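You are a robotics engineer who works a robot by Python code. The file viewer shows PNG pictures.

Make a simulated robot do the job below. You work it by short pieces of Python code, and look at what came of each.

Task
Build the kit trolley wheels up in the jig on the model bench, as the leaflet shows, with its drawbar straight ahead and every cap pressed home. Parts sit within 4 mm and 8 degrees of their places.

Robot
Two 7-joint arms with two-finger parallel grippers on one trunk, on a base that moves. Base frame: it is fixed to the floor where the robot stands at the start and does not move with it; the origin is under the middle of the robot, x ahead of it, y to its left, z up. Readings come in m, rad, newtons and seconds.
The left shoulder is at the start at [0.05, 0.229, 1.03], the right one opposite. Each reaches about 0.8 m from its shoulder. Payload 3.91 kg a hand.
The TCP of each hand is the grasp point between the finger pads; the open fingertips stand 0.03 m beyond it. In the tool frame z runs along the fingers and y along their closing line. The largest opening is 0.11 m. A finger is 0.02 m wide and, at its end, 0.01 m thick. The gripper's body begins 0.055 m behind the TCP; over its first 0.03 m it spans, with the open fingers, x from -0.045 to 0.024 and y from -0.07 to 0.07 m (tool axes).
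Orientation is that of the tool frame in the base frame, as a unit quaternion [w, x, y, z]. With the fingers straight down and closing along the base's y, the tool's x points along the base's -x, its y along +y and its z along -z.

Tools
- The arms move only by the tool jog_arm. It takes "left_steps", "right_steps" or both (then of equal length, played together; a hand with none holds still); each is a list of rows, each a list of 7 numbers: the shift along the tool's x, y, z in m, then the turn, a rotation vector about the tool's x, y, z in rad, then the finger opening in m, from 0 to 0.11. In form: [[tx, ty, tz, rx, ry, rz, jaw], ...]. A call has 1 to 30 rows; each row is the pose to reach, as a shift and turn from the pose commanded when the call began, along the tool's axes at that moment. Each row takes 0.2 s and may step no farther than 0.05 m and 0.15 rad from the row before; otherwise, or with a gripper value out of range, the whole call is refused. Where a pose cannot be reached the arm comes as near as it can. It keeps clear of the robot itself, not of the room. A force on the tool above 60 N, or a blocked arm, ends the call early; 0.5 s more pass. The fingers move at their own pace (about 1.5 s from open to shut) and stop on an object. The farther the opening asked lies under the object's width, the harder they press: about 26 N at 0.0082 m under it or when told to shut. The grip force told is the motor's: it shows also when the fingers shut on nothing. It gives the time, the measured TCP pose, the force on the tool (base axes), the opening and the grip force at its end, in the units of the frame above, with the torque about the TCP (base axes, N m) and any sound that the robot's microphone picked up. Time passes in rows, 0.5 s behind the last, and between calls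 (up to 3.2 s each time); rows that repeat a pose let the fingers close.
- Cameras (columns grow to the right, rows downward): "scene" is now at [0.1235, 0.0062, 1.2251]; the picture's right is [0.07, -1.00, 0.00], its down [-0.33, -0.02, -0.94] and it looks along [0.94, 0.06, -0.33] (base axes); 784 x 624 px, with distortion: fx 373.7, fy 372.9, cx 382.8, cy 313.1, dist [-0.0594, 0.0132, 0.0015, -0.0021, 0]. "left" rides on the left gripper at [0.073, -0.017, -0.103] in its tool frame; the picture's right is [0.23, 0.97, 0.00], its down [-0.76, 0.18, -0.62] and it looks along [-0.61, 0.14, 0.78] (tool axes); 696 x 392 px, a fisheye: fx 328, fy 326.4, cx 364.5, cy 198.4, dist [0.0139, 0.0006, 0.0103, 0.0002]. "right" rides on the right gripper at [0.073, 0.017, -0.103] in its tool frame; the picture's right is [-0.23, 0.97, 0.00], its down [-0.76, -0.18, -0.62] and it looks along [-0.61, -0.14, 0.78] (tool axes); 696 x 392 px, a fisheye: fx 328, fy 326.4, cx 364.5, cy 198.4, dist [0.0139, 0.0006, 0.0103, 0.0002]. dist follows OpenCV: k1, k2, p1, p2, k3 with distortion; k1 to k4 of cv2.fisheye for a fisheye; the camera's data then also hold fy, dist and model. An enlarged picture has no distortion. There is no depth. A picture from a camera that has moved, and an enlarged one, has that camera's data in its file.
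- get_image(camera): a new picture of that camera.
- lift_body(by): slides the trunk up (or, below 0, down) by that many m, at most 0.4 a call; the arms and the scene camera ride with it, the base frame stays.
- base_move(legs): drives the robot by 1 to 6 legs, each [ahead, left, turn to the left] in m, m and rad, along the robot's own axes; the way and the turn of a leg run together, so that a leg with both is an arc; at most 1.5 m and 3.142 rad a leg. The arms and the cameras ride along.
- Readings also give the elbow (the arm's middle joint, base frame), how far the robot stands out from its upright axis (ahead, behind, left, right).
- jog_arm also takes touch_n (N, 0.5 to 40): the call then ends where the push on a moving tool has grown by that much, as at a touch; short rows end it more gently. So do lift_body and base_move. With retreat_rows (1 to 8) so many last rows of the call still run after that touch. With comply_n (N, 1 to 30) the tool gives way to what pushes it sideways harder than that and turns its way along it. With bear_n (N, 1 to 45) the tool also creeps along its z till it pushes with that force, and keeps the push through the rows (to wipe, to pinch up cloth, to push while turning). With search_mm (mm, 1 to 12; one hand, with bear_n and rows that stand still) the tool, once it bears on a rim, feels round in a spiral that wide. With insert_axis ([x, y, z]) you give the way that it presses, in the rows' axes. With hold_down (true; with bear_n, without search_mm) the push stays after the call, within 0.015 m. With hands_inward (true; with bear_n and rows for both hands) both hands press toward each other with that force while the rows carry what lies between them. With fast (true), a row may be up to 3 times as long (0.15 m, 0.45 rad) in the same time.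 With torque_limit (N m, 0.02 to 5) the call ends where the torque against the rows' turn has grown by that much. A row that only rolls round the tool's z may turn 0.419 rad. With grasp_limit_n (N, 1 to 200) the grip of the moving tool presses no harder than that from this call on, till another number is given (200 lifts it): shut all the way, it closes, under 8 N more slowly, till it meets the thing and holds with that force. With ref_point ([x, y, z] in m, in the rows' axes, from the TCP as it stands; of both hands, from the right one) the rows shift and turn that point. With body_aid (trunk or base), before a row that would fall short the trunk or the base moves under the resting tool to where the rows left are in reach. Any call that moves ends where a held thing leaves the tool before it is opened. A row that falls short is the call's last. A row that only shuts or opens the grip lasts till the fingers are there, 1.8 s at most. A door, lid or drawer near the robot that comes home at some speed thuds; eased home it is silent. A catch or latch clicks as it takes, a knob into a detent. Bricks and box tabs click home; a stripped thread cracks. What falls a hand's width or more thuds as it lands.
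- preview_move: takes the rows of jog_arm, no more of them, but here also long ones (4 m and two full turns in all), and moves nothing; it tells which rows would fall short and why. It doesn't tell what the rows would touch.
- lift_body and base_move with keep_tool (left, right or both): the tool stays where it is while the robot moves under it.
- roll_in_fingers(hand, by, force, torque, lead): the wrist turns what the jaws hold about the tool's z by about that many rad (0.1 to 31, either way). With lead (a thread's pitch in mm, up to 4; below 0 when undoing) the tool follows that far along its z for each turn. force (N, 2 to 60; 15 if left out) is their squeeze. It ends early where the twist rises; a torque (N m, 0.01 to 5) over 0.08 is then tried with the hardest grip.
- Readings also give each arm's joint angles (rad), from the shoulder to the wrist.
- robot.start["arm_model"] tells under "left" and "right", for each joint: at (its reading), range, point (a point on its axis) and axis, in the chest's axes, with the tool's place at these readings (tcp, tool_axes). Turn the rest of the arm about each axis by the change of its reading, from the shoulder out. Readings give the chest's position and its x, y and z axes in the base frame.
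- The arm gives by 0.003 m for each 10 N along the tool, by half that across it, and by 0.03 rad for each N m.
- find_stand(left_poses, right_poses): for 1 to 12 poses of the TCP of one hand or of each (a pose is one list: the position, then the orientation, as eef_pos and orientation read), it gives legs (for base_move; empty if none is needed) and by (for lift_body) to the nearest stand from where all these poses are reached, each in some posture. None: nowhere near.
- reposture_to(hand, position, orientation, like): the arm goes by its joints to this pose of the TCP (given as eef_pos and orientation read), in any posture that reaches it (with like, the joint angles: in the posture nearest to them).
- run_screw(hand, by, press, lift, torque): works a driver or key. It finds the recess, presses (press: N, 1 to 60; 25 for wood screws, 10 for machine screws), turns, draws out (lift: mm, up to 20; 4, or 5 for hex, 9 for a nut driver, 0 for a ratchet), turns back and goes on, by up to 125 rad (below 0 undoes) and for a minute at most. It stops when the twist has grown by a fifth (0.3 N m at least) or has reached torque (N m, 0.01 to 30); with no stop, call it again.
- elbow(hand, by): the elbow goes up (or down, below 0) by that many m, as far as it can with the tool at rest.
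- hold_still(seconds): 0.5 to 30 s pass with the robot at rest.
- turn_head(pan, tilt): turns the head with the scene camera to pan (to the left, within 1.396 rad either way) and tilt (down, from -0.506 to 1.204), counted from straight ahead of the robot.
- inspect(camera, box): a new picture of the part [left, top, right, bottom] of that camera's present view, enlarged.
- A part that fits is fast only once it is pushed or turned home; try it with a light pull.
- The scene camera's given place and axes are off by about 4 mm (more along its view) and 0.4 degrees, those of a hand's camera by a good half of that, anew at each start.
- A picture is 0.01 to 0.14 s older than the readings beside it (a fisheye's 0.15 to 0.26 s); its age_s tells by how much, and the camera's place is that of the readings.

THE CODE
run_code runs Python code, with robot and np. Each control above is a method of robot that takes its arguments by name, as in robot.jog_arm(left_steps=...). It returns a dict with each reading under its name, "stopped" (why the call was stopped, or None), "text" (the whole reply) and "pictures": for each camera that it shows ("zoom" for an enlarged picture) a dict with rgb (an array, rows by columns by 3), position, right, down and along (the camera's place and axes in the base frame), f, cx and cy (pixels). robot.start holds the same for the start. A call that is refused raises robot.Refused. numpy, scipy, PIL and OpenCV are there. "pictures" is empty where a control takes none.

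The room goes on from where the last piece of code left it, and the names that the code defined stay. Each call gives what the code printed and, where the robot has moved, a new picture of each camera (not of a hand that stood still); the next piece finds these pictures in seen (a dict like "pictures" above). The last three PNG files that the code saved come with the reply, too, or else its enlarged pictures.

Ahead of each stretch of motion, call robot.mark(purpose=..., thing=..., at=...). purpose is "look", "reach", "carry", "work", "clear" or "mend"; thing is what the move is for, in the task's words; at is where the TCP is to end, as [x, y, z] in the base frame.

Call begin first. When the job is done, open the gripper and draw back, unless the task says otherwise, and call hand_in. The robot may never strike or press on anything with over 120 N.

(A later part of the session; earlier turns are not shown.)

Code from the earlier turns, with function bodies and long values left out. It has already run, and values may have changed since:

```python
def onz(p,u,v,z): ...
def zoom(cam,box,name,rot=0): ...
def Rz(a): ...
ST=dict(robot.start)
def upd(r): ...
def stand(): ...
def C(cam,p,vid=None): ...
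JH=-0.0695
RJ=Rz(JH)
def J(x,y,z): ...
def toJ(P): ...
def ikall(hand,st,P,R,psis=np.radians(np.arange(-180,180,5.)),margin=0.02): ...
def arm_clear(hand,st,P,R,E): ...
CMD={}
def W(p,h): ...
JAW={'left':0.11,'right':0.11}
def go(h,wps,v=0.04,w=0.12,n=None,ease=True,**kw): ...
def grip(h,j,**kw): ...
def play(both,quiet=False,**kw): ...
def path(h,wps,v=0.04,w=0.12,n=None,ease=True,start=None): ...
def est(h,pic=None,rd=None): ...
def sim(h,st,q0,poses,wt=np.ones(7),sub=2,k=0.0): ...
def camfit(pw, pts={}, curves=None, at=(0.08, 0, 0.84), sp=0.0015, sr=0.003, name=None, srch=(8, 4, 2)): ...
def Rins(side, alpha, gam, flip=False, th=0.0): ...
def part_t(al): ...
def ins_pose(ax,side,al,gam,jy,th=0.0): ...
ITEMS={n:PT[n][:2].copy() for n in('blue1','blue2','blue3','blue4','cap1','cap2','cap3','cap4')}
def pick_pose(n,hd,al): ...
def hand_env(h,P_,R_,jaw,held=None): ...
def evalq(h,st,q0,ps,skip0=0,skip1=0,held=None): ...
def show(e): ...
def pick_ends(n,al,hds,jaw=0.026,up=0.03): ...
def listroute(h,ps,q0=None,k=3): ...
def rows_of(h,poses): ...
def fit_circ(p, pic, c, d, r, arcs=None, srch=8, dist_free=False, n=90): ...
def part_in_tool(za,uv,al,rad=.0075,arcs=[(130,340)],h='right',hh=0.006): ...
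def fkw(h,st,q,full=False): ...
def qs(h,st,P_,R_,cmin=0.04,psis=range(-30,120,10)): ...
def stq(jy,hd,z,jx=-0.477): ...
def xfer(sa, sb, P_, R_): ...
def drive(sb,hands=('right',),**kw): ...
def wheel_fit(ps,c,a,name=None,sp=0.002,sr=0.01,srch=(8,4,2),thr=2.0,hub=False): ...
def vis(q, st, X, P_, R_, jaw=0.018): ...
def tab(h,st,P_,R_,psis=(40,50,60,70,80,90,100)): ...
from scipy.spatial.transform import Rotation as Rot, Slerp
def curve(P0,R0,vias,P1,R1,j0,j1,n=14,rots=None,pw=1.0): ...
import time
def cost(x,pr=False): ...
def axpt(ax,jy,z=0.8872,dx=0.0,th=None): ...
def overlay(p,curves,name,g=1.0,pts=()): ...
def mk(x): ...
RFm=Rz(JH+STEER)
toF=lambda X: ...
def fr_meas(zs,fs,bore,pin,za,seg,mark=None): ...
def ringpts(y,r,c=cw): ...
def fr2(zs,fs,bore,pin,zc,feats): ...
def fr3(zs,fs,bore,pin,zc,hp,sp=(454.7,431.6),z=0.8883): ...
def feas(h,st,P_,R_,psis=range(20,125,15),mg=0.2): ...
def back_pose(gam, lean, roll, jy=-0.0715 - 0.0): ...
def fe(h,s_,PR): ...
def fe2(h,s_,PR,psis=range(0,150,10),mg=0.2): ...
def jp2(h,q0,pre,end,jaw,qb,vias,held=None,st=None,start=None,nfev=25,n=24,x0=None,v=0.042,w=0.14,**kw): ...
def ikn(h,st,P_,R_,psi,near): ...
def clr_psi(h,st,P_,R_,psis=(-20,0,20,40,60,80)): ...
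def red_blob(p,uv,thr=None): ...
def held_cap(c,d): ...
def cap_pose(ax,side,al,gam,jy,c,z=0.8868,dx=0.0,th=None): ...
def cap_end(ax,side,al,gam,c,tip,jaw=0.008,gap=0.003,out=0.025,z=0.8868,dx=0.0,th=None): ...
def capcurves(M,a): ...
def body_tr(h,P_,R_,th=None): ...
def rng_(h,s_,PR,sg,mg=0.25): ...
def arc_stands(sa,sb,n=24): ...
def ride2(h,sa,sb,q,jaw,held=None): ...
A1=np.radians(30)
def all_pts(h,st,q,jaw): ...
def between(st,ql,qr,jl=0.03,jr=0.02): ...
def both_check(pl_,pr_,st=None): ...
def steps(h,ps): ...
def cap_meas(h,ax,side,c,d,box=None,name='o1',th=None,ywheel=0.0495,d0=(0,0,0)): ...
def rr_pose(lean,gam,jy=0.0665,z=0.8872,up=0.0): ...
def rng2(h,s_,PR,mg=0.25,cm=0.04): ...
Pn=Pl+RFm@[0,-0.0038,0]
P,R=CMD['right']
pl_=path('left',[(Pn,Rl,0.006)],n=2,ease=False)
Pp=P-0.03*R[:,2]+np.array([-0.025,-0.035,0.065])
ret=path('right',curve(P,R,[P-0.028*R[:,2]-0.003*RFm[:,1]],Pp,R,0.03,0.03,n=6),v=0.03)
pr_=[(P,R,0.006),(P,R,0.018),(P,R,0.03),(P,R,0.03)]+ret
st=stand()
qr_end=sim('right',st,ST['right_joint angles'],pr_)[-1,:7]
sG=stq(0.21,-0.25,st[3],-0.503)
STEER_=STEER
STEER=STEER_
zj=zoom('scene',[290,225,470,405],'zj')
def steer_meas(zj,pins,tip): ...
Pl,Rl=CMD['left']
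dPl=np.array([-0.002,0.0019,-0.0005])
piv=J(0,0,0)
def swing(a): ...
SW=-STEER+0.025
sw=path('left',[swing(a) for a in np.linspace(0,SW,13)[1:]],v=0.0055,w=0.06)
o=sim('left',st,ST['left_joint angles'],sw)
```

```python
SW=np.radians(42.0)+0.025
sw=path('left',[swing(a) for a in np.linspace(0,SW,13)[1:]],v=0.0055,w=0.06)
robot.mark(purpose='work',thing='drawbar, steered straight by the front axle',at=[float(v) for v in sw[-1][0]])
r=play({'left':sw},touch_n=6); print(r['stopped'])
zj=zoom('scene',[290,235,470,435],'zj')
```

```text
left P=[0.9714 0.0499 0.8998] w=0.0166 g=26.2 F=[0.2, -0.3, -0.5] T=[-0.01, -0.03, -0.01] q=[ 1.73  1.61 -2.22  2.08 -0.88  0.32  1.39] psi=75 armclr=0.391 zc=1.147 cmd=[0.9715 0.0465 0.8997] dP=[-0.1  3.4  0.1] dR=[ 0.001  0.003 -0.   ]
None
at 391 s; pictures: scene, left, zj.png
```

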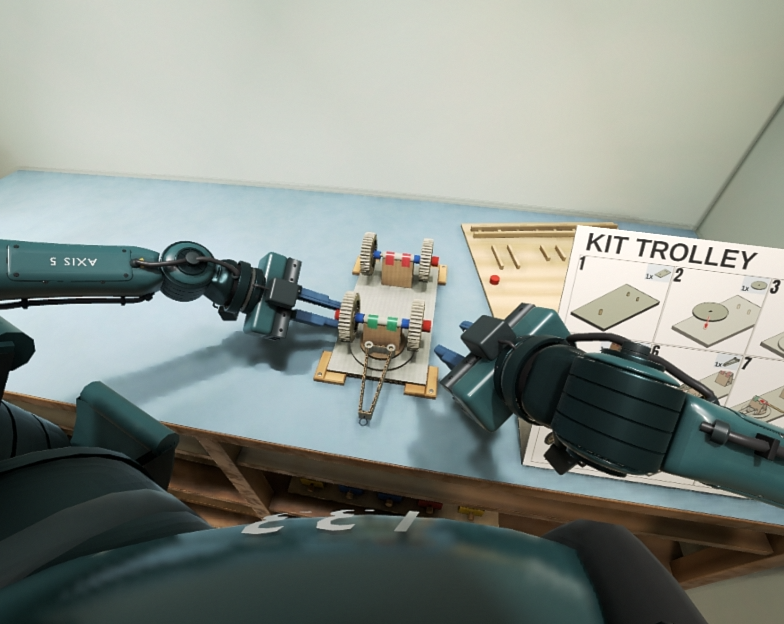

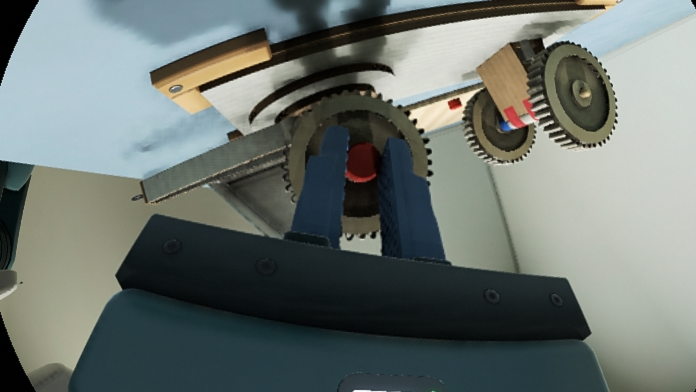

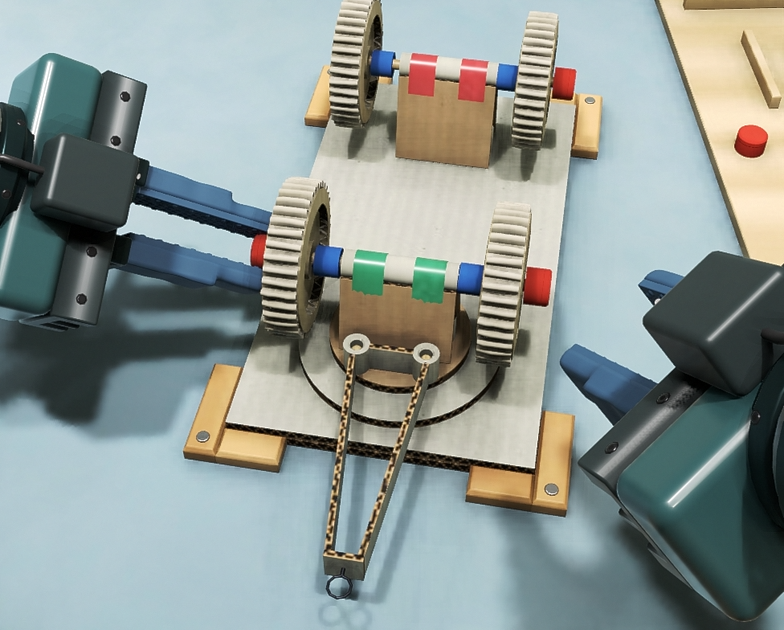

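```python
p=steer_meas(zj,[(356.5,343.5),(425.5,353)],(344,554.5))
STEER=0.0; RFm=Rz(JH); aF=RFm[:,1]; st=stand()
def route_clear(h,ps,jaw=0.02):
    return [round(1000*body_tr(h,*p_[:2])) for p_ in ps]
for al in (28,30,32):
    print(al,[(hd,round(1000*body_tr('left',*pick_pose('cap1',np.radians(hd),np.radians(al)))),rng2('left',st,pick_pose('cap1',np.radians(hd),np.radians(al)))) for hd in (-85,-78,-70,-62)])
sG=stq(0.21,-0.25,1.145,-0.503)
for g in (25,35,45): print(g,rng2('left',sG,ins_pose('R',1,A1,np.radians(g),0.08)),round(1000*body_tr('left',*ins_pose('R',1,A1,np.radians(g),0.066))),round(1000*hand_env('left',*ins_pose('R',1,A1,np.radians(g),0.13),0.017)),qs('left',sG,*ins_pose('R',1,A1,np.radians(g),0.08),psis=range(50,170,10)))
```

```text
fit [ -2.87   0.58   3.29  -0.78 -10.72  -1.37] n 266 med 0.12 in<1px 248 pts []
pins [-0.0286  0.0159  0.864 ] [-0.0285 -0.0173  0.864 ] tip [-0.1369 -0.0007  0.862 ] angle by pins 0.1 by tip 0.3
28 [(-85, 29, '0.604--'), (-78, 29, '0.595[50..170]c138'), (-70, 25, '0.586[50..170]c131'), (-62, 19, '0.578[50..170]c121')]
30 [(-85, 23, '0.602--'), (-78, 24, '0.592[50..170]c143'), (-70, 21, '0.581[50..170]c134'), (-62, 15, '0.573[50..170]c122')]
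32 [(-85, 18, '0.599--'), (-78, 18, '0.588[50..170]c147'), (-70, 16, '0.577[50..170]c137'), (-62, 10, '0.568[50..170]c123')]
25 0.576[50..170]c306 13 13 d=0.576 [50..160] [ 1.5  0.2 -2.3  0.8  0.5  0.6  0.8] c306 [50..160] [ 1.5  0.2 -2.3  0.8 -2.7 -0.6 -2.3] c306
35 0.565[59..170]c321 10 10 d=0.565 [50..160] [ 1.6  0.2 -2.3  0.9  0.7  0.5  0.4] c322 [50..160] [ 1.6  0.2 -2.3  0.9 -2.4 -0.5 -2.7] c322
45 0.556[59..170]c335 9 9 d=0.556 [50..160] [ 1.6  0.2 -2.3  1.   1.   0.4 -0. ] c335 [90..160] [ 1.2  0.4 -1.6  1.   2.7 -0.3 -2.3] c335
at 391 s; pictures: none, as the robot has not moved
```

```python
A1=np.radians(31); ITEMS['cap1']=np.array([1.1522,-0.2358])
Pl,Rl=CMD['left']; ql=np.array(ST['left_joint angles']); JAW['left']=0.028
pre=[(Pl-0.025*Rl[:,2]+0.004*RJ[:,1],Rl,0.028,0.02)]
end=pick_ends('cap1',A1,[-73],jaw=0.028,up=0.03)[0]; end=([(end[0][0][0]+[0,0,0.004],*end[0][0][1:]),(end[0][1][0]+[0,0,0.008],*end[0][1][1:])],end[1],end[2])
qb=ikn('left',st,*end[0][0][:2],[65],np.array([1.6,0.2,-2.1,0.8,-0.9,0.5,-0.5])); print(qb); t0=time.time()
c1=jp2('left',ql,pre,end,0.028,qb,[[2.0,1.2,-2.1,1.7,-0.8,0.5,0.7],[1.9,0.6,-2.0,1.3,-0.8,0.6,0.0]],env0=0.04,jm0=0.3); print(time.time()-t0)
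listroute('left',c1[3],k=2); print(both_check(c1[3],[(*CMD['right'],0.03)])); print(route_clear('left',c1[3]+end[1]))
```

```text
[ 1.6406  0.3048 -2.0368  0.8439 -0.9267  0.8076 -0.5581]
jroute cost 0.97 env 0.023 arm 0.147 len 0.51 qend [ 1.59  0.33 -1.9   0.84 -1.07  0.85 -0.52]
   ('cap1', -73) score 24.5 n=24 arm=0.14 armend=0.14 env=0.04 err=0.0 jm=0.352 jmend=0.668 dq=0.123 psi=72.88 q=[ 1.473  0.282 -1.898  0.749 -1.062  0.786 -0.597] q4=0.749 q6=0.786
19.234719276428223
0 [0.969 0.055 0.905] z [ 0.28 -0.78 -0.56] q [ 1.73  1.63 -2.21  2.08 -0.89  0.34  1.39] psi 75 arm 0.396 env 0.007
2 [0.997 0.083 0.924] z [ 0.32 -0.76 -0.56] q [ 1.79  1.67 -2.17  2.01 -0.9   0.44  1.29] psi 79 arm 0.421 env 0.026
4 [1.05  0.094 0.947] z [ 0.37 -0.73 -0.57] q [ 1.84  1.59 -2.14  1.87 -0.9   0.5   1.08] psi 80 arm 0.424 env 0.066
6 [1.091 0.088 0.969] z [ 0.39 -0.71 -0.59] q [ 1.87  1.48 -2.1   1.74 -0.9   0.55  0.87] psi 80 arm 0.396 env 0.064
8 [1.121 0.065 0.988] z [ 0.37 -0.69 -0.62] q [ 1.87  1.35 -2.06  1.63 -0.91  0.59  0.68] psi 79 arm 0.361 env 0.051
10 [1.142 0.029 0.999] z [ 0.34 -0.68 -0.65] q [ 1.86  1.2  -2.03  1.53 -0.92  0.64  0.5 ] psi 78 arm 0.332 env 0.040
12 [ 1.155 -0.018  1.002] z [ 0.3  -0.66 -0.69] q [ 1.83  1.04 -1.99  1.43 -0.94  0.68  0.32] psi 77 arm 0.307 env 0.047
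14 [ 1.159 -0.072  0.996] z [ 0.25 -0.64 -0.73] q [ 1.79  0.88 -1.96  1.33 -0.96  0.72  0.14] psi 75 arm 0.289 env 0.049
16 [ 1.156 -0.128  0.981] z [ 0.2  -0.61 -0.77] q [ 1.74  0.71 -1.93  1.21 -0.99  0.76 -0.04] psi 74 arm 0.239 env 0.040
18 [ 1.149 -0.183  0.957] z [ 0.15 -0.56 -0.81] q [ 1.67  0.53 -1.91  1.07 -1.02  0.8  -0.24] psi 73 arm 0.190 env 0.044
20 [ 1.149 -0.225  0.925] z [ 0.15 -0.5  -0.85] q [ 1.6   0.35 -1.9   0.88 -1.06  0.85 -0.48] psi 73 arm 0.151 env 0.047
22 [ 1.15  -0.229  0.903] z [ 0.15 -0.49 -0.86] q [ 1.56  0.32 -1.9   0.82 -1.07  0.83 -0.54] psi 73 arm 0.145 env 0.034
23 [ 1.15  -0.229  0.898] z [ 0.15 -0.49 -0.86] q [ 1.55  0.31 -1.9   0.82 -1.07  0.83 -0.54] psi 73 arm 0.144 env 0.030
[0.187, 0.222, 0.225, 0.225, 0.225, 0.225, 0.225, 0.209, 0.184, 0.17, 0.165, 0.154]
[43, 53, 66, 75, 86, 98, 111, 119, 123, 120, 108, 95, 81, 67, 56, 54, 55, 54, 44, 40, 47, 46, 41, 39, 28, 20]
at 391 s; pictures: none, as the robot has not moved
```

```python
JAW['left']=0.006; ps=c1[3]; print(robot.preview_move(left_steps=rows_of('left',ps))['text'])
robot.mark(purpose='clear',thing='front left cap',at=[float(v) for v in ps[1][0]])
r=play({'left':[(Pl,Rl,0.028)]+ps[:2]})
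robot.mark(purpose='reach',thing='last red cap',at=[float(v) for v in ps[-1][0]])
r=play({'left':ps[2:]})
za=zoom('left',[290,90,430,230],'za'); zj=zoom('scene',[290,235,470,435],'zj')
```

```text
every row is in reach
left P=[0.9632 0.0722 0.9121] w=0.0276 g=0.1 F=[-0.7, -0.5, 1.1] T=[-0.01, 0.04, 0.03] q=[ 1.73  1.72 -2.17  2.1  -0.9   0.42  1.38] psi=78 armclr=0.414 zc=1.147 cmd=[0.9662 0.0706 0.9141] dP=[-3.   1.6 -2. ] dR=[-0.001 -0.001 -0.001]
left P=[ 1.1477 -0.2269  0.8974] w=0.0276 g=0.0 F=[-0.1, -0.5, 0.0] T=[0.0, -0.02, -0.02] q=[ 1.54  0.35 -1.85  0.88 -1.16  0.83 -0.48] psi=75 armclr=0.144 zc=1.145 cmd=[ 1.1502 -0.2292  0.8985] dP=[-2.5  2.3 -1.1] dR=[ 0.004 -0.001  0.001]
at 397 s; pictures: scene, left, za.png, zj.png
```

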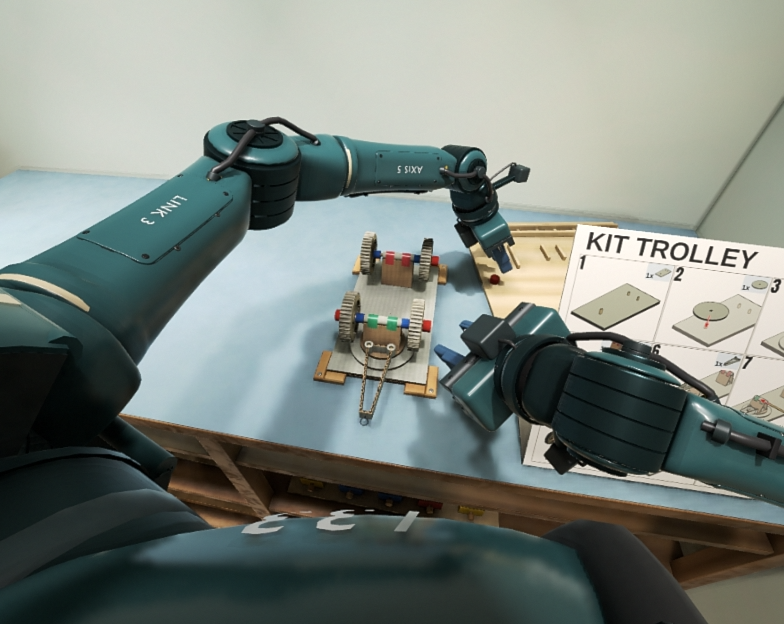

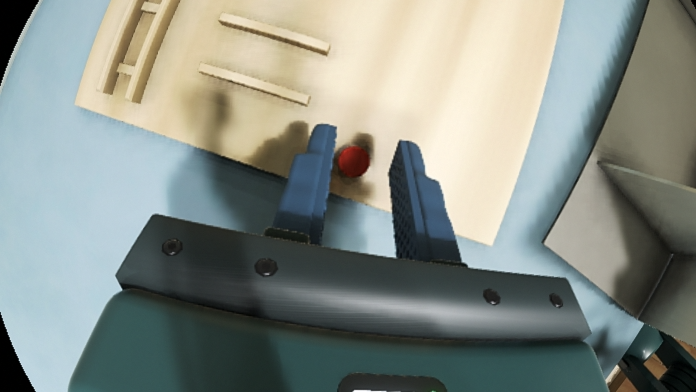

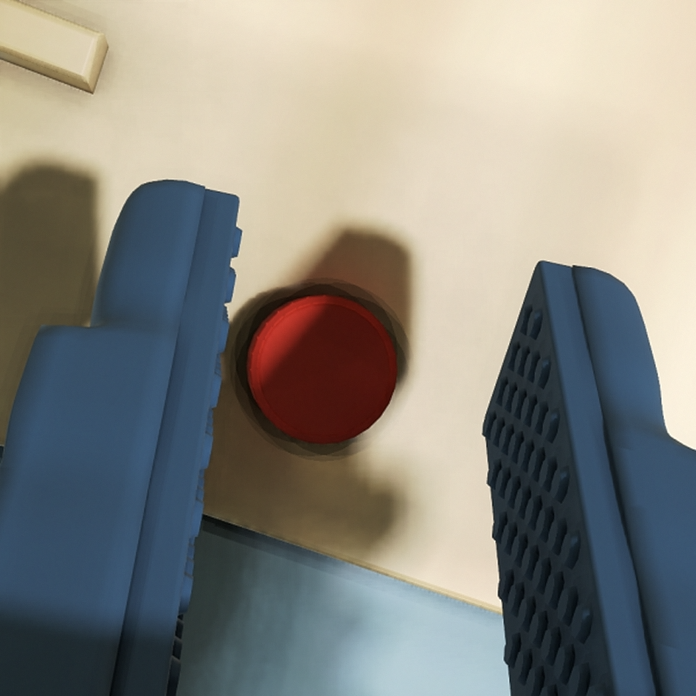

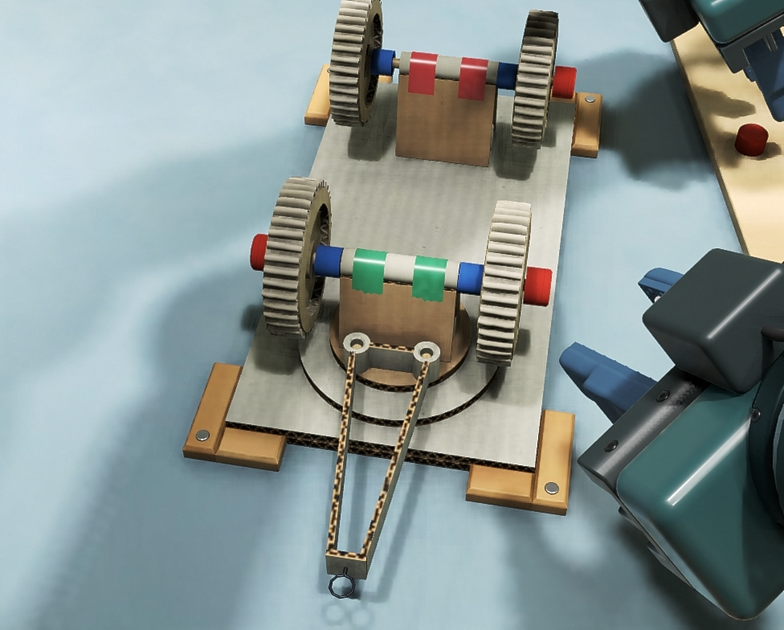

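```python
pw=W(za,'left'); c=onz(pw,324,368,0.8406); cn,rn,e=fit_circ(pw,za,c,np.array([0,0,1.]),0.0088,[(260,100)]); print(c,cn,rn,e)
Pl,Rl=CMD['left']; Pe,Re=est('left',za); dP=0.5*(Pe-Pl)+0.5*np.array([-0.0022,0.0019,-0.001])
Pg=np.array([cn[0],cn[1],0.8286+0.006+0.0003])-Rl@part_t(A1)-dP; print(Pg-Pl)
robot.mark(purpose='reach',thing='last red cap',at=[float(v) for v in Pg])
r=go('left',[(Pg+[0,0,0.014],Rl,0.028,0.012),(Pg,Rl,0.028,0.005)])
za=zoom('left',[315,115,415,215],'zl')
u,v,rr,m=red_blob(za,(340,370)); print(u,v,rr)
```

```text
[ 1.1509 -0.2351  0.8406] [ 1.1508 -0.2349  0.8406] 0.008728460872602118 0.23932707143433
[ 0.001  -0.0012 -0.0368]
left P=[ 1.1485 -0.2282  0.8601] w=0.0276 g=0.1 F=[-0.2, -0.2, 0.3] T=[-0.01, -0.03, -0.04] q=[ 1.46  0.31 -1.84  0.8  -1.16  0.79 -0.54] psi=75 armclr=0.139 zc=1.145 cmd=[ 1.1512 -0.2304  0.8617] dP=[-2.7  2.2 -1.6] dR=[ 0.004 -0.003  0.005]
316.3702499204638 371.90475096327197 134.19887011635572
at 399 s; pictures: scene, left, zl.png
```

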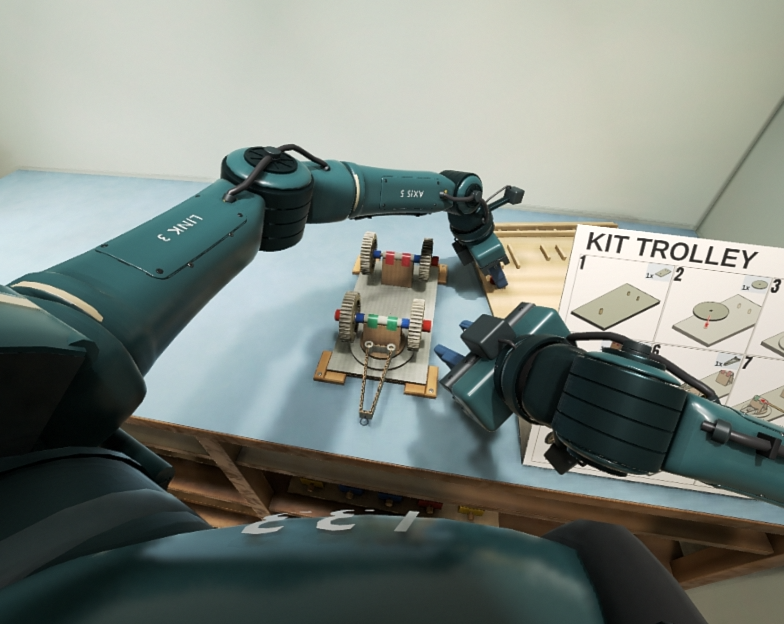

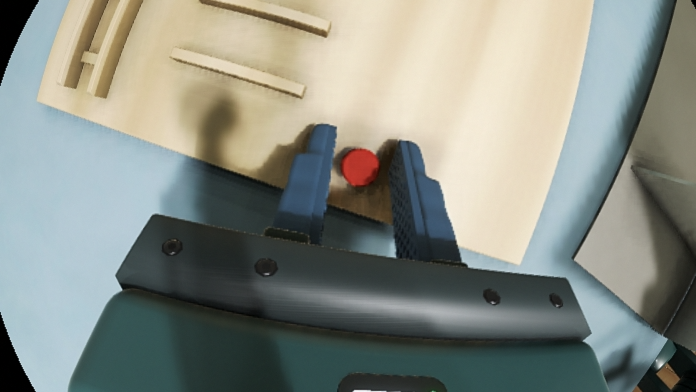

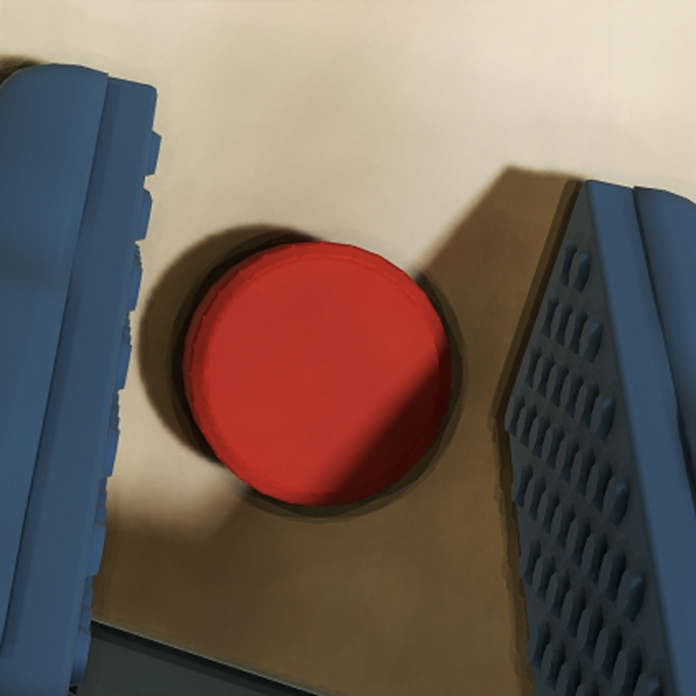

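```python
c_open=part_in_tool(za,(321,374),A1,rad=0.0089,arcs=[(300,120)],h='left'); ee=np.array([np.cos(A1),0,np.sin(A1)])
Pe,Re=est('left',za); print('corner z',(Pe+Re@[-0.01,0,0.03])[2],'across',(c_open-part_t(A1))@ee)
assert abs(c_open[1])<0.0028 and abs((c_open-part_t(A1))@ee)<0.003
r=grip('left',0.006); za=zoom('left',[315,115,415,215],'zl')
c1t=part_in_tool(za,(333,376),A1,rad=0.0089,arcs=[(280,110)],h='left'); Pe,Re=est('left',za); d1=Re.T@[0,0,-1.]; H1=held_cap(c1t,d1); ITEMS.pop('cap1'); ITEMS['x']=np.array([5.,5.])
st=stand(); sG=stq(0.21,-0.25,st[3],-0.503); GRL=28
Ph_,Rh_=cap_pose('R',1,A1,GRL,0.0675+0.009+0.04,c1t); Pc_,Rc_=xfer(sG,st,Ph_+[0,0,0.1],Rh_); print(Pc_,Rc_[:,2],CMD['left'][0],Rot.from_matrix(Rc_@CMD['left'][1].T).as_rotvec(),hand_env('left',Pc_,Rc_,0.017,H1),qs('left',st,Pc_,Rc_,psis=range(50,170,10)))
```

```text
face [-0.0055 -0.0004  0.023 ] err 0.24 centre [-0.0085 -0.0004  0.0282] nominal [-0.0074  0.      0.0257]
corner z 0.8294477869429353 across 0.0003050575481880586
left P=[ 1.1485 -0.2283  0.8601] w=0.0172 g=26.4 F=[-0.1, 0.0, 0.1] T=[-0.01, 0.02, 0.0] q=[ 1.46  0.31 -1.84  0.8  -1.16  0.79 -0.54] psi=75 armclr=0.139 zc=1.145 cmd=[ 1.1512 -0.2304  0.8617] dP=[-2.7  2.1 -1.6] dR=[ 0.004 -0.003  0.005]
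face [-0.0049 -0.0001  0.0224] err 0.25 centre [-0.008  -0.0001  0.0275] nominal [-0.0074  0.      0.0257]
[ 1.1086 -0.2774  0.9933] [ 0.0565 -0.8888 -0.4548] [ 1.1512 -0.2304  0.8617] [-0.5214  1.7669  1.6181] 0.027481116105222563 d=0.540 [50..160] [ 1.8  0.4 -2.3  1.1  0.4  0.5  0.9] c148 [50..160] [ 1.8  0.4 -2.3  1.1 -2.7 -0.5 -2.2] c148
at 400 s; pictures: scene, left, zl.png
```

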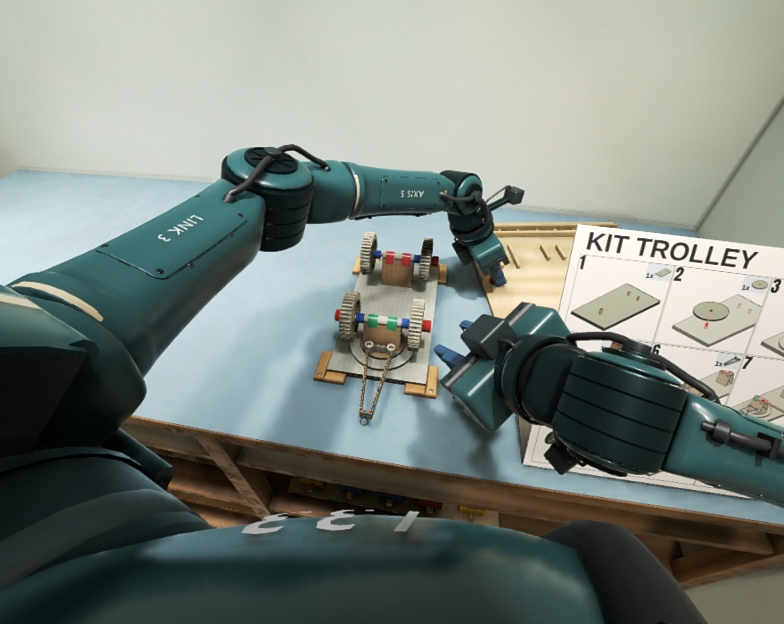

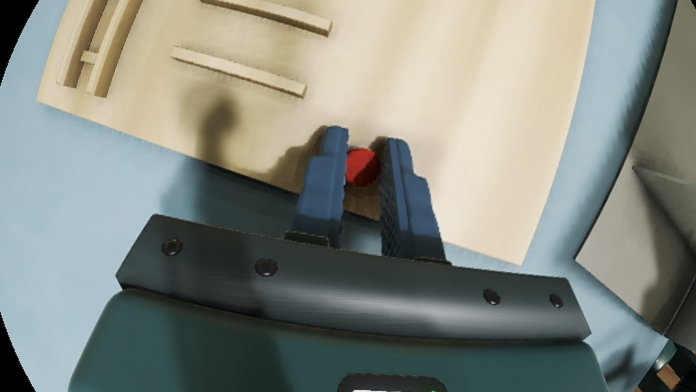

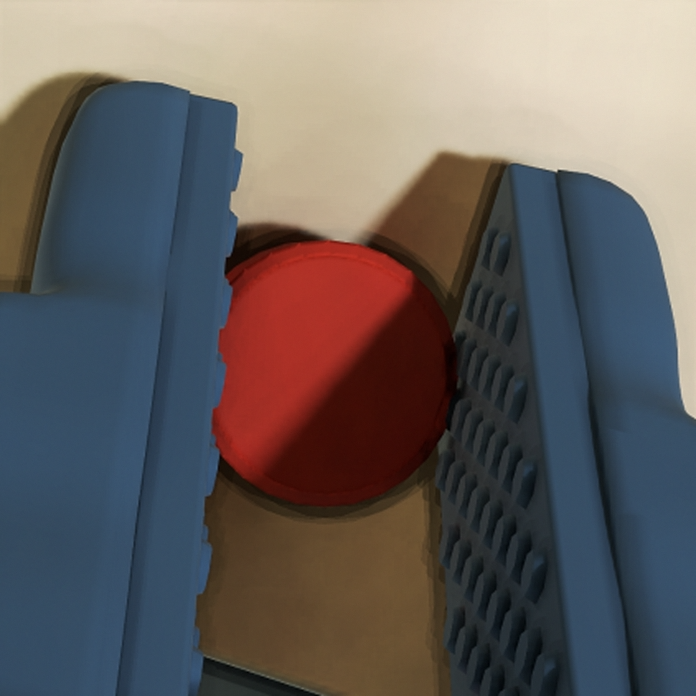

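```python
Pl,Rl=CMD['left']; ql=np.array(ST['left_joint angles']); qr=np.array(ST['right_joint angles']); JAW['left']=0.006
Rm=Slerp([0,1],Rot.from_matrix([Rl,Rc_]))(0.45).as_matrix(); Pm=np.array([1.125,-0.262,1.0])
pre=[(Pl+[0,0,0.015],Rl,0.006,0.015),(Pl+[0,0,0.04],Rl,0.006)]
ps=path('left',pre+curve(pre[-1][0],Rl,[],Pm,Rm,0.006,0.006,n=5,pw=1.2),v=0.03,w=0.13)
e=evalq('left',st,ql,ps,3,0,H1); print(show(e)); qm=e['q']; print(route_clear('left',ps),min(both_check(ps,[(*CMD['right'],0.03)])))
print('ride',ride2('left',st,sG,qm,0.017,H1),ride2('right',st,sG,qr,0.03),fkw('left',sG,qm)[0],fkw('right',sG,qr)[0])
# dry run of the rest from the next stand
PmG,RmG=xfer(st,sG,Pm,Rm); wps,after,lab=cap_end('R',1,A1,GRL,c1t,0.0675,jaw=0.006,out=0.025,dx=0.0004)
ps2=path('left',curve(PmG,RmG,[(PmG+wps[0][0])/2+[0,0.025,0.01]],wps[0][0],wps[0][1],0.006,0.006,n=8)+wps[1:],v=0.03,w=0.12,start=(PmG,RmG))
print(show(evalq('left',sG,qm,ps2+after,0,7,H1)),route_clear('left',ps2))
```

```text
n=13 arm=0.14 armend=0.165 env=0.05 err=0.0 jm=0.664 jmend=0.677 dq=0.097 psi=82.029 q=[ 1.613  0.294 -1.718  0.712 -0.804  1.083  0.328] q4=0.699 q6=1.083
[25, 35, 45, 49, 49, 49, 51, 54, 59, 66, 74, 82, 85] 0.134
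ride [0.041 0.165 0.028] [0.07  0.12  0.028] [1.1516 0.1106 1.    ] [0.8671 0.192  0.9806]
n=18 arm=0.266 armend=0.313 env=0.032 err=0.0 jm=0.678 jmend=0.678 dq=0.078 psi=84.847 q=[ 1.33   0.277 -1.704  0.831 -0.465  0.525  1.232] q4=0.729 q6=0.525 [152, 142, 128, 115, 102, 90, 80, 70, 61, 51, 37, 23, 17, 15, 14, 14, 14]
at 400 s; pictures: none, as the robot has not moved
```

```python
robot.mark(purpose='carry',thing='last red cap',at=[float(v) for v in Pm])
r=play({'left':ps}); st=stand(); sG=stq(0.21,-0.25,st[3],-0.503)
rl=ride2('left',st,sG,np.array(ST['left_joint angles']),0.017,H1); rr_=ride2('right',st,sG,np.array(ST['right_joint angles']),0.03); print(rl,rr_,ST['left_width'])
if min(rl[:2].min(),rr_[:2].min())>0.03:
    robot.mark(purpose='carry',thing='last red cap',at=[float(v) for v in PmG])
    rdrv=drive(sG,hands=('left','right')); print(rdrv['stopped'],[l for l in rdrv['text'].split('\n') if not l.startswith(('left_','right_'))])
    r=upd(robot.turn_head(pan=-0.2,tilt=0.68))
```

```text
left P=[ 1.1232 -0.2609  0.998 ] w=0.0172 g=26.1 F=[0.4, 0.0, 0.8] T=[0.02, -0.01, 0.0] q=[ 1.62  0.32 -1.74  0.77 -0.8   1.05  0.35] psi=82 armclr=0.165 zc=1.148 cmd=[ 1.125 -0.262  1.   ] dP=[-1.8  1.1 -2. ] dR=[0.002 0.004 0.003]
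[0.04  0.166 0.028] [0.07  0.122 0.028] 0.0172
left P=[1.1473 0.1039 0.9978] w=0.0172 g=25.9 F=[-0.2, -0.3, 0.5] T=[-0.03, 0.03, 0.0] q=[ 1.62  0.32 -1.74  0.77 -0.8   1.05  0.34] psi=82 armclr=0.269 zc=1.147 cmd=[1.1556 0.0985 1.    ] dP=[-8.3  5.4 -2.2] dR=[0.003 0.001 0.003]
right P=[0.8682 0.1805 0.9807] w=0.0305 g=0.0 F=[0.7, -0.1, 0.1] T=[-0.01, 0.0, 0.0] q=[ 1.19  0.37 -1.45  2.24  0.5  -1.24  0.54] psi=108 armclr=0.120 zc=1.147 cmd=[0.8735 0.1789 0.9798] dP=[-5.3  1.6  0.9] dR=[-0.003 -0.     0.007]
stand [ 0.4891  0.1949 -0.254   1.1473] jig [-0.4979  0.2008  0.    ]
None ['time_s: 405.9', 'trunk travel left (down, up): [-0.368, 0.135]', 'robot x, y, heading: [0.4891, 0.1949, -0.254]', 'stands out: [0.742, 0.295, 0.373, 0.383]', 'chest position: [0.4863, 0.1941, 1.1473]', 'chest axes: [[0.9689, -0.2473, -0.0002], [0.2473, 0.9689, 0.0003], [0.0001, -0.0004, 1.0]]', 'head pan, tilt: [0.501, 0.801]']
at 407 s; pictures: scene, right, left
```

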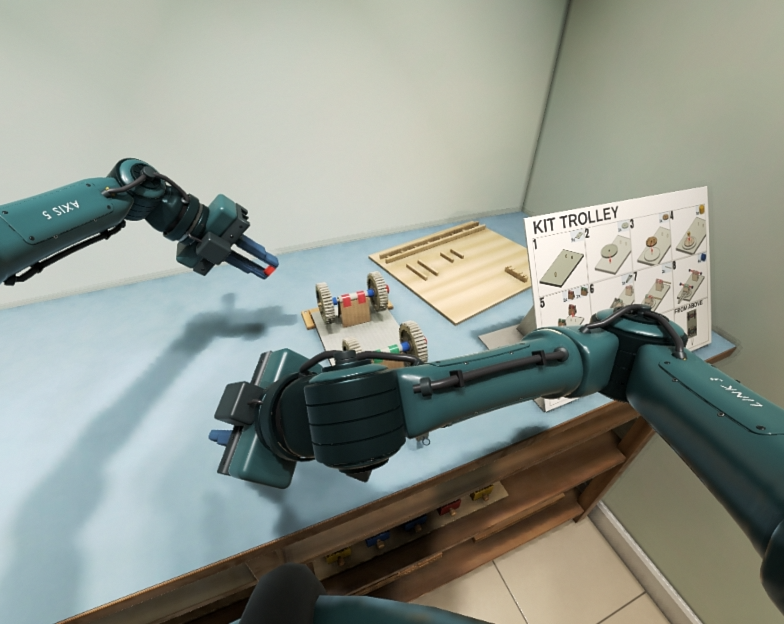

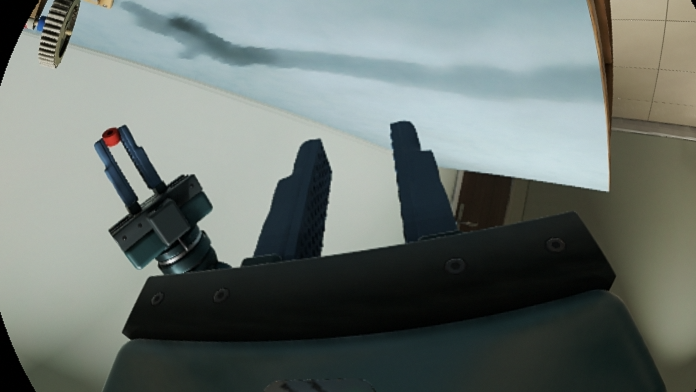

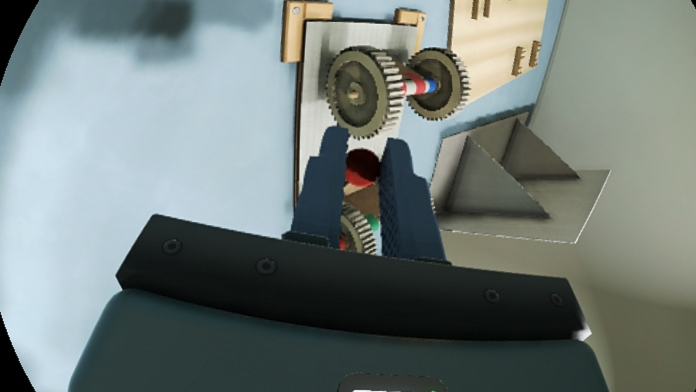

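```python
_stand0=stand
def stand():
    x,y,h=ST['robot x, y, heading']; c=ST['chest position']; return ((x+c[0])/2,(y+c[1])/2,h,c[2])
st=stand(); print(st)
for h in ('left','right'):
    es=[est(h,seen[h]),est(h,zoom(h,[300,100,420,220],'zx'))]; CMD[h]=(np.mean([e_[0] for e_ in es],0),Rot.from_matrix([e_[1] for e_ in es]+[CMD[h][1]]).mean().as_matrix())
Pl,Rl=CMD['left']; P,R=CMD['right']; ql=np.array(ST['left_joint angles']); qr=np.array(ST['right_joint angles'])
zw=zoom('left',[270,0,490,170],'zw'); pwl=W(zw,'left'); pwl['rgb']=zw['rgb']
cRL,aRL=wheel_fit([pwl],axpt('R',0.054,0.8865,0.0004),RJ[:,1],name='o1',sp=0.003,sr=0.01,srch=(14,8,4,2)); print(toJ(cRL),aRL@RJ)
Pg,Rg=rr_pose(5,24); Phv=Pg-0.034*Rg[:,2]-0.006*RJ[:,1]
end=([(Phv-0.035*Rg[:,2]-0.006*RJ[:,1],Rg,0.03),(Phv,Rg,0.03,0.014)],[(Pg,Rg,0.03)],'RR'); JAW['right']=0.03
for psi in (70,90,110,130):
    Q,E,PS,d=ikall('right',st,Pg,Rg,psis=np.radians([psi])); print(psi,np.round(Q,2).tolist(),np.round(E[:1],2),clr_psi('right',st,Pg,Rg,psis=(psi,)))
qb=ikn('right',st,*end[0][0][:2],[100],qr); print(qb); t0=time.time()
cRR=jp2('right',qr,[(P+[0,0,0.002],R,0.03)],end,0.03,qb,[qr+(qb-qr)/3+[0.2,0,0,0,0,0,0],qr+(qb-qr)*2/3+[0.2,0,0,0,0,0,0]],env0=0.045,jm0=0.25); print(time.time()-t0)
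listroute('right',cRR[3],k=2)
```

```text
(0.48729999999999996, 0.19440000000000002, -0.254, 1.1473)
fit [-1.37 -0.81 -0.56 10.82 -0.75  1.57] n 147 med 0.45 in<1px 122 pts []
[0.1585 0.0531 0.8859] [-0.0016  0.9999  0.0108]
70 [[1.6, 0.31, -1.95, 0.85, 1.79, -0.9, -1.25], [1.6, 0.31, -1.95, 0.85, -1.35, 0.9, 1.89]] [[ 0.75 -0.19  1.15]] [41]
90 [[1.46, 0.33, -1.58, 0.85, 1.46, -1.04, -1.24], [1.46, 0.33, -1.58, 0.85, -1.68, 1.04, 1.9]] [[ 0.75 -0.19  1.11]] [37]
110 [[1.31, 0.31, -1.22, 0.85, 1.16, -1.18, -1.28], [1.31, 0.31, -1.22, 0.85, -1.98, 1.18, 1.86]] [[ 0.74 -0.19  1.08]] [38]
130 [[1.19, 0.24, -0.86, 0.85, 0.87, -1.3, -1.36], [1.19, 0.24, -0.86, 0.85, -2.27, 1.3, 1.78]] [[ 0.74 -0.17  1.05]] [43]
[ 1.4642  0.4788 -1.3745  1.0841  1.3336 -1.2364 -1.1736]
jroute cost 1.91 env 0.040 arm 0.040 len 0.41 qend [ 1.54  0.48 -1.52  1.09  1.43 -1.18 -1.15]
   RR score 42.0 n=16 arm=0.033 armend=0.037 env=0.044 err=0.0 jm=0.3 jmend=0.734 dq=0.188 psi=93.662 q=[ 1.43   0.332 -1.513  0.845  1.408 -1.067 -1.244] q4=0.845 q6=1.067
23.689783811569214
0 [0.878 0.176 0.981] z [ 0.66  0.43 -0.62] q [ 1.23  0.37 -1.45  2.21  0.54 -1.24  0.49] psi 106 arm 0.122 env 0.124
2 [0.923 0.14  0.976] z [ 0.66  0.29 -0.69] q [ 1.35  0.39 -1.5   2.07  0.69 -1.24  0.25] psi 99 arm 0.132 env 0.113
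4 [0.972 0.085 0.983] z [ 0.65  0.13 -0.75] q [ 1.47  0.42 -1.54  1.92  0.83 -1.24 -0.02] psi 94 arm 0.145 env 0.071
6 [1.013 0.024 0.996] z [ 0.62  0.01 -0.79] q [ 1.56  0.45 -1.56  1.75  0.97 -1.26 -0.29] psi 91 arm 0.145 env 0.044
8 [ 1.046 -0.042  1.008] z [ 0.55 -0.07 -0.83] q [ 1.61  0.48 -1.56  1.55  1.12 -1.26 -0.58] psi 90 arm 0.127 env 0.076
10 [ 1.074 -0.109  0.999] z [ 0.45 -0.03 -0.89] q [ 1.59  0.49 -1.53  1.27  1.3  -1.23 -0.94] psi 92 arm 0.081 env 0.053
12 [ 1.092 -0.139  0.962] z [ 0.41  0.06 -0.91] q [ 1.51  0.47 -1.5   1.06  1.42 -1.17 -1.17] psi 94 arm 0.035 env 0.026
14 [ 1.1   -0.134  0.942] z [ 0.41  0.06 -0.91] q [ 1.48  0.42 -1.5   0.99  1.41 -1.13 -1.19] psi 94 arm 0.033 env 0.016
15 [ 1.102 -0.133  0.939] z [ 0.41  0.06 -0.91] q [ 1.48  0.42 -1.5   0.98  1.41 -1.12 -1.19] psi 94 arm 0.033 env 0.015
at 407 s; pictures: zx.png, zw.png, o1.png
```

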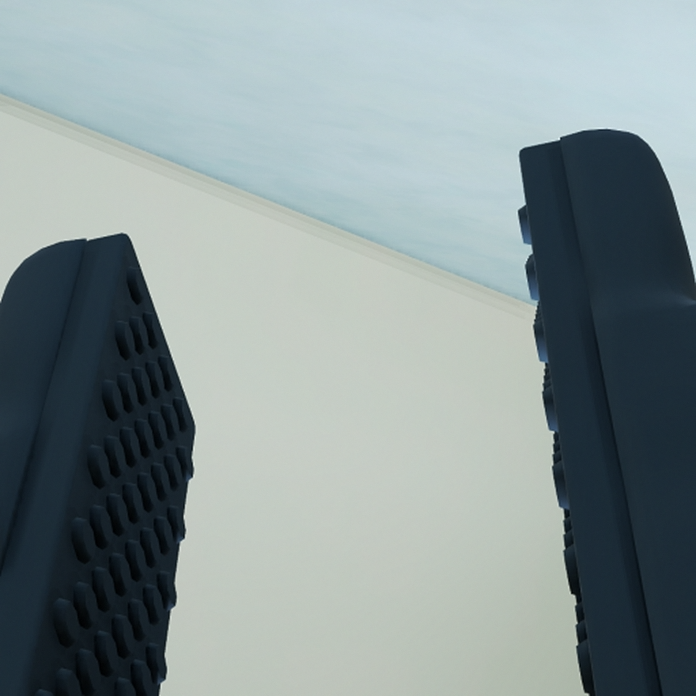

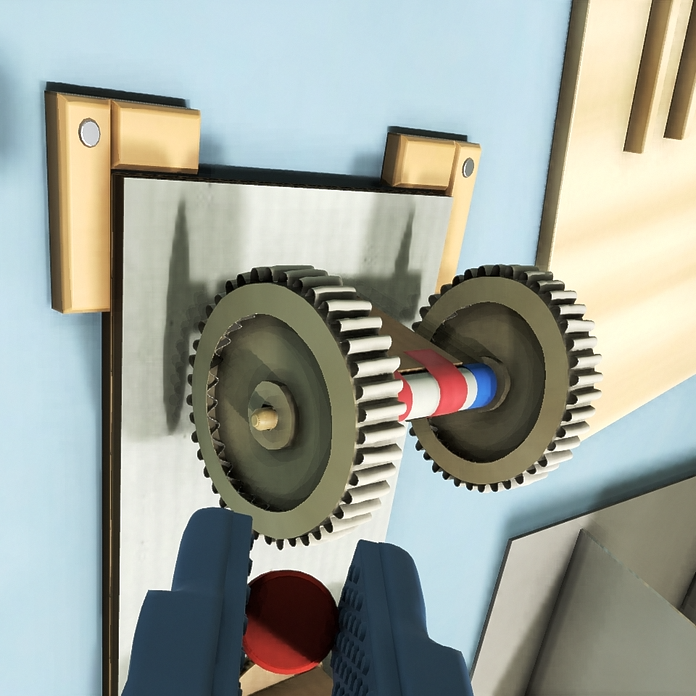

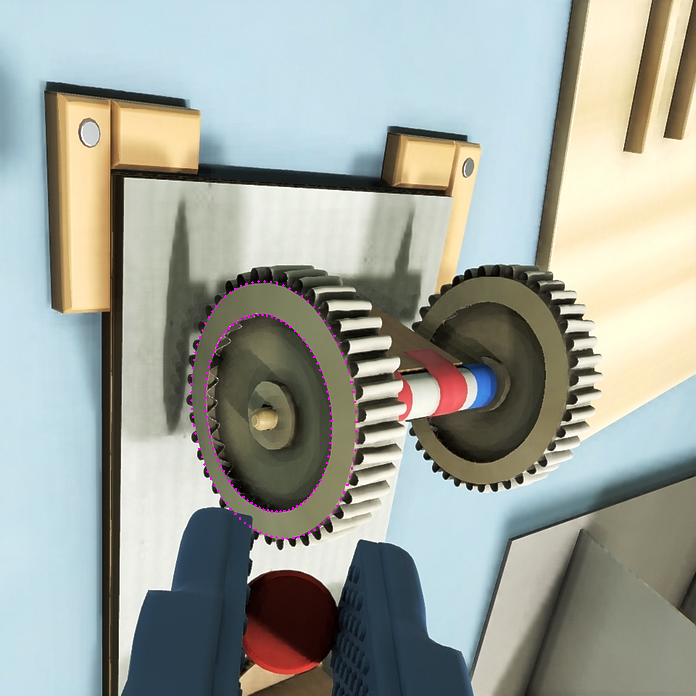

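```python
Pg,Rg=rr_pose(2.5,24); Phv=Pg-0.034*Rg[:,2]-0.005*RJ[:,1]
end=([(Phv-0.035*Rg[:,2]-0.003*RJ[:,1],Rg,0.03),(Phv,Rg,0.03,0.014)],[(Pg,Rg,0.03)],'RR')
qb=ikn('right',st,*end[0][0][:2],[94],qr)
cRR=jp2('right',qr,[(P+[0,0,0.002],R,0.03)],end,0.03,qb,[qr,qr],x0=cRR[1],env0=0.045,jm0=0.25,v=0.036,w=0.125)
listroute('right',cRR[3],k=3)
wps,after,lab=cap_end('R',1,A1,GRL,c1t-0.0018*d1,0.0675,jaw=0.006,out=0.022,dx=0.0,gap=0.004); JAW['left']=0.006
pl_=path('left',curve(Pl,Rl,[(Pl+wps[0][0])/2+[0,0.022,0.01]],wps[0][0],wps[0][1],0.006,0.006,n=8)+wps[1:],v=0.03,w=0.12)
print(show(evalq('left',st,ql,pl_+after,0,7,H1)),route_clear('left',pl_)); print(both_check(pl_,cRR[3]))
n=max(len(pl_),len(cRR[3])); pad=lambda v:list(v)+[v[-1]]*(n-len(v))
print(n,robot.preview_move(left_steps=rows_of('left',pad(pl_)),right_steps=rows_of('right',pad(cRR[3])))['text'])
```

```text
jroute cost 0.71 env 0.036 arm 0.052 len 0.39 qend [ 1.62  0.46 -1.67  1.1   1.49 -1.12 -1.09]
   RR score 28.5 n=18 arm=0.043 armend=0.045 env=0.046 err=0.0 jm=0.283 jmend=0.721 dq=0.176 psi=83.894 q=[ 1.505  0.32  -1.694  0.857  1.5   -1.015 -1.185] q4=0.857 q6=1.015
0 [0.875 0.177 0.983] z [ 0.67  0.44 -0.59] q [ 1.22  0.38 -1.46  2.23  0.51 -1.23  0.49] psi 106 arm 0.122 env 0.126
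3 [0.918 0.137 0.986] z [ 0.72  0.37 -0.59] q [ 1.36  0.47 -1.54  2.15  0.55 -1.11  0.17] psi 98 arm 0.142 env 0.116
6 [0.968 0.073 0.995] z [ 0.74  0.26 -0.62] q [ 1.53  0.56 -1.64  2.03  0.69 -1.01 -0.21] psi 89 arm 0.158 env 0.062
9 [ 1.022 -0.014  1.005] z [ 0.7   0.09 -0.71] q [ 1.67  0.59 -1.72  1.79  0.97 -0.98 -0.61] psi 83 arm 0.142 env 0.056
12 [ 1.072 -0.101  0.993] z [ 0.51 -0.01 -0.86] q [ 1.68  0.53 -1.71  1.36  1.35 -1.06 -0.96] psi 83 arm 0.085 env 0.050
15 [ 1.096 -0.131  0.952] z [ 0.41  0.02 -0.91] q [ 1.59  0.43 -1.69  1.04  1.49 -1.09 -1.11] psi 84 arm 0.046 env 0.016
17 [ 1.102 -0.13   0.939] z [ 0.41  0.02 -0.91] q [ 1.56  0.4  -1.69  0.99  1.49 -1.07 -1.13] psi 84 arm 0.043 env 0.013
n=18 arm=0.269 armend=0.313 env=0.029 err=0.0 jm=0.719 jmend=0.719 dq=0.072 psi=83.726 q=[ 1.334  0.317 -1.723  0.885 -0.443  0.504  1.219] q4=0.798 q6=0.504 [151, 142, 128, 115, 103, 92, 81, 71, 63, 54, 40, 26, 17, 15, 14, 14, 14]
[0.169, 0.161, 0.128, 0.111, 0.122, 0.14, 0.16, 0.16, 0.147]
18 every row is in reach
at 407 s; pictures: scene
```

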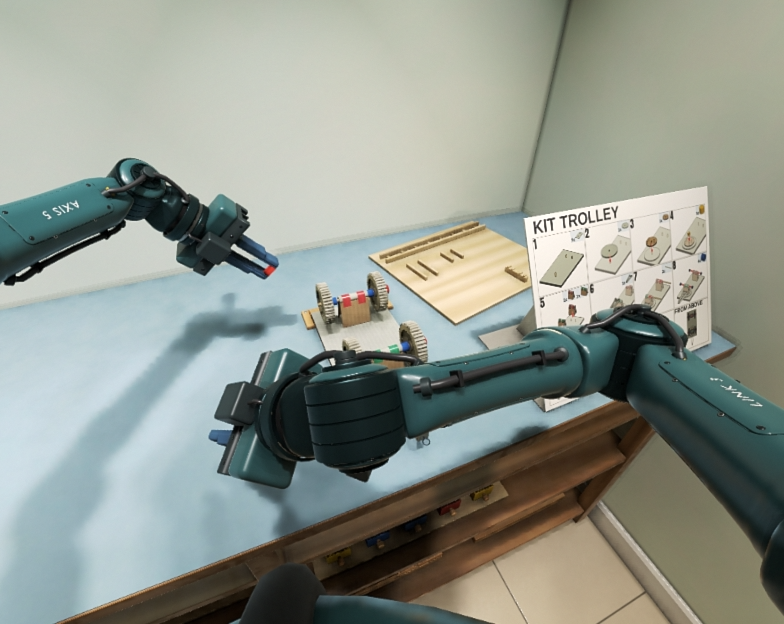

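```python
robot.mark(purpose='carry',thing='last red cap to the rear left axle end; right hand to the rear right cap',at=[float(v) for v in pl_[-1][0]])
r=play({'left':pl_,'right':cRR[3]})
off=cap_meas('left','R',1,c1t,d1,box=[270,75,450,255],ywheel=0.05)
zr=zoom('right',[290,80,430,220],'zr'); zs=zoom('scene',[295,260,415,340],'zs')
```

```text
left P=[1.134  0.0522 0.8925] w=0.0172 g=26.4 F=[0.0, -0.4, 0.2] T=[0.0, 0.0, -0.01] q=[ 1.32  0.33 -1.7   0.88 -0.46  0.53  1.21] psi=84 armclr=0.313 zc=1.151 cmd=[1.1347 0.0523 0.8933] dP=[-0.7 -0.1 -0.8] dR=[ 0.004  0.002 -0.002]
right P=[ 1.1027 -0.1275  0.9385] w=0.0305 g=0.2 F=[0.7, 0.2, -1.0] T=[0.0, -0.03, 0.01] q=[ 1.54  0.4  -1.66  0.99  1.46 -1.07 -1.13] psi=86 armclr=0.044 zc=1.151 cmd=[ 1.1023 -0.1298  0.939 ] dP=[ 0.4  2.3 -0.5] dR=[-0.001 -0.001  0.004]
fit [ 0.04 -0.01 -0.02  1.18  4.36  0.68] n 85 med 0.53 in<1px 69 pts []
mouth - wheel face centre (dx,dy,dz) mm [ 0.61  8.32 -0.86] wheel axis [ 0.004 -1.    -0.009] cap axis [ 0.002 -1.    -0.005] kin mouth [-0.0005  0.0698  0.886 ]
at 411 s; pictures: scene, right, left, o1.png, zr.png, zs.png
```

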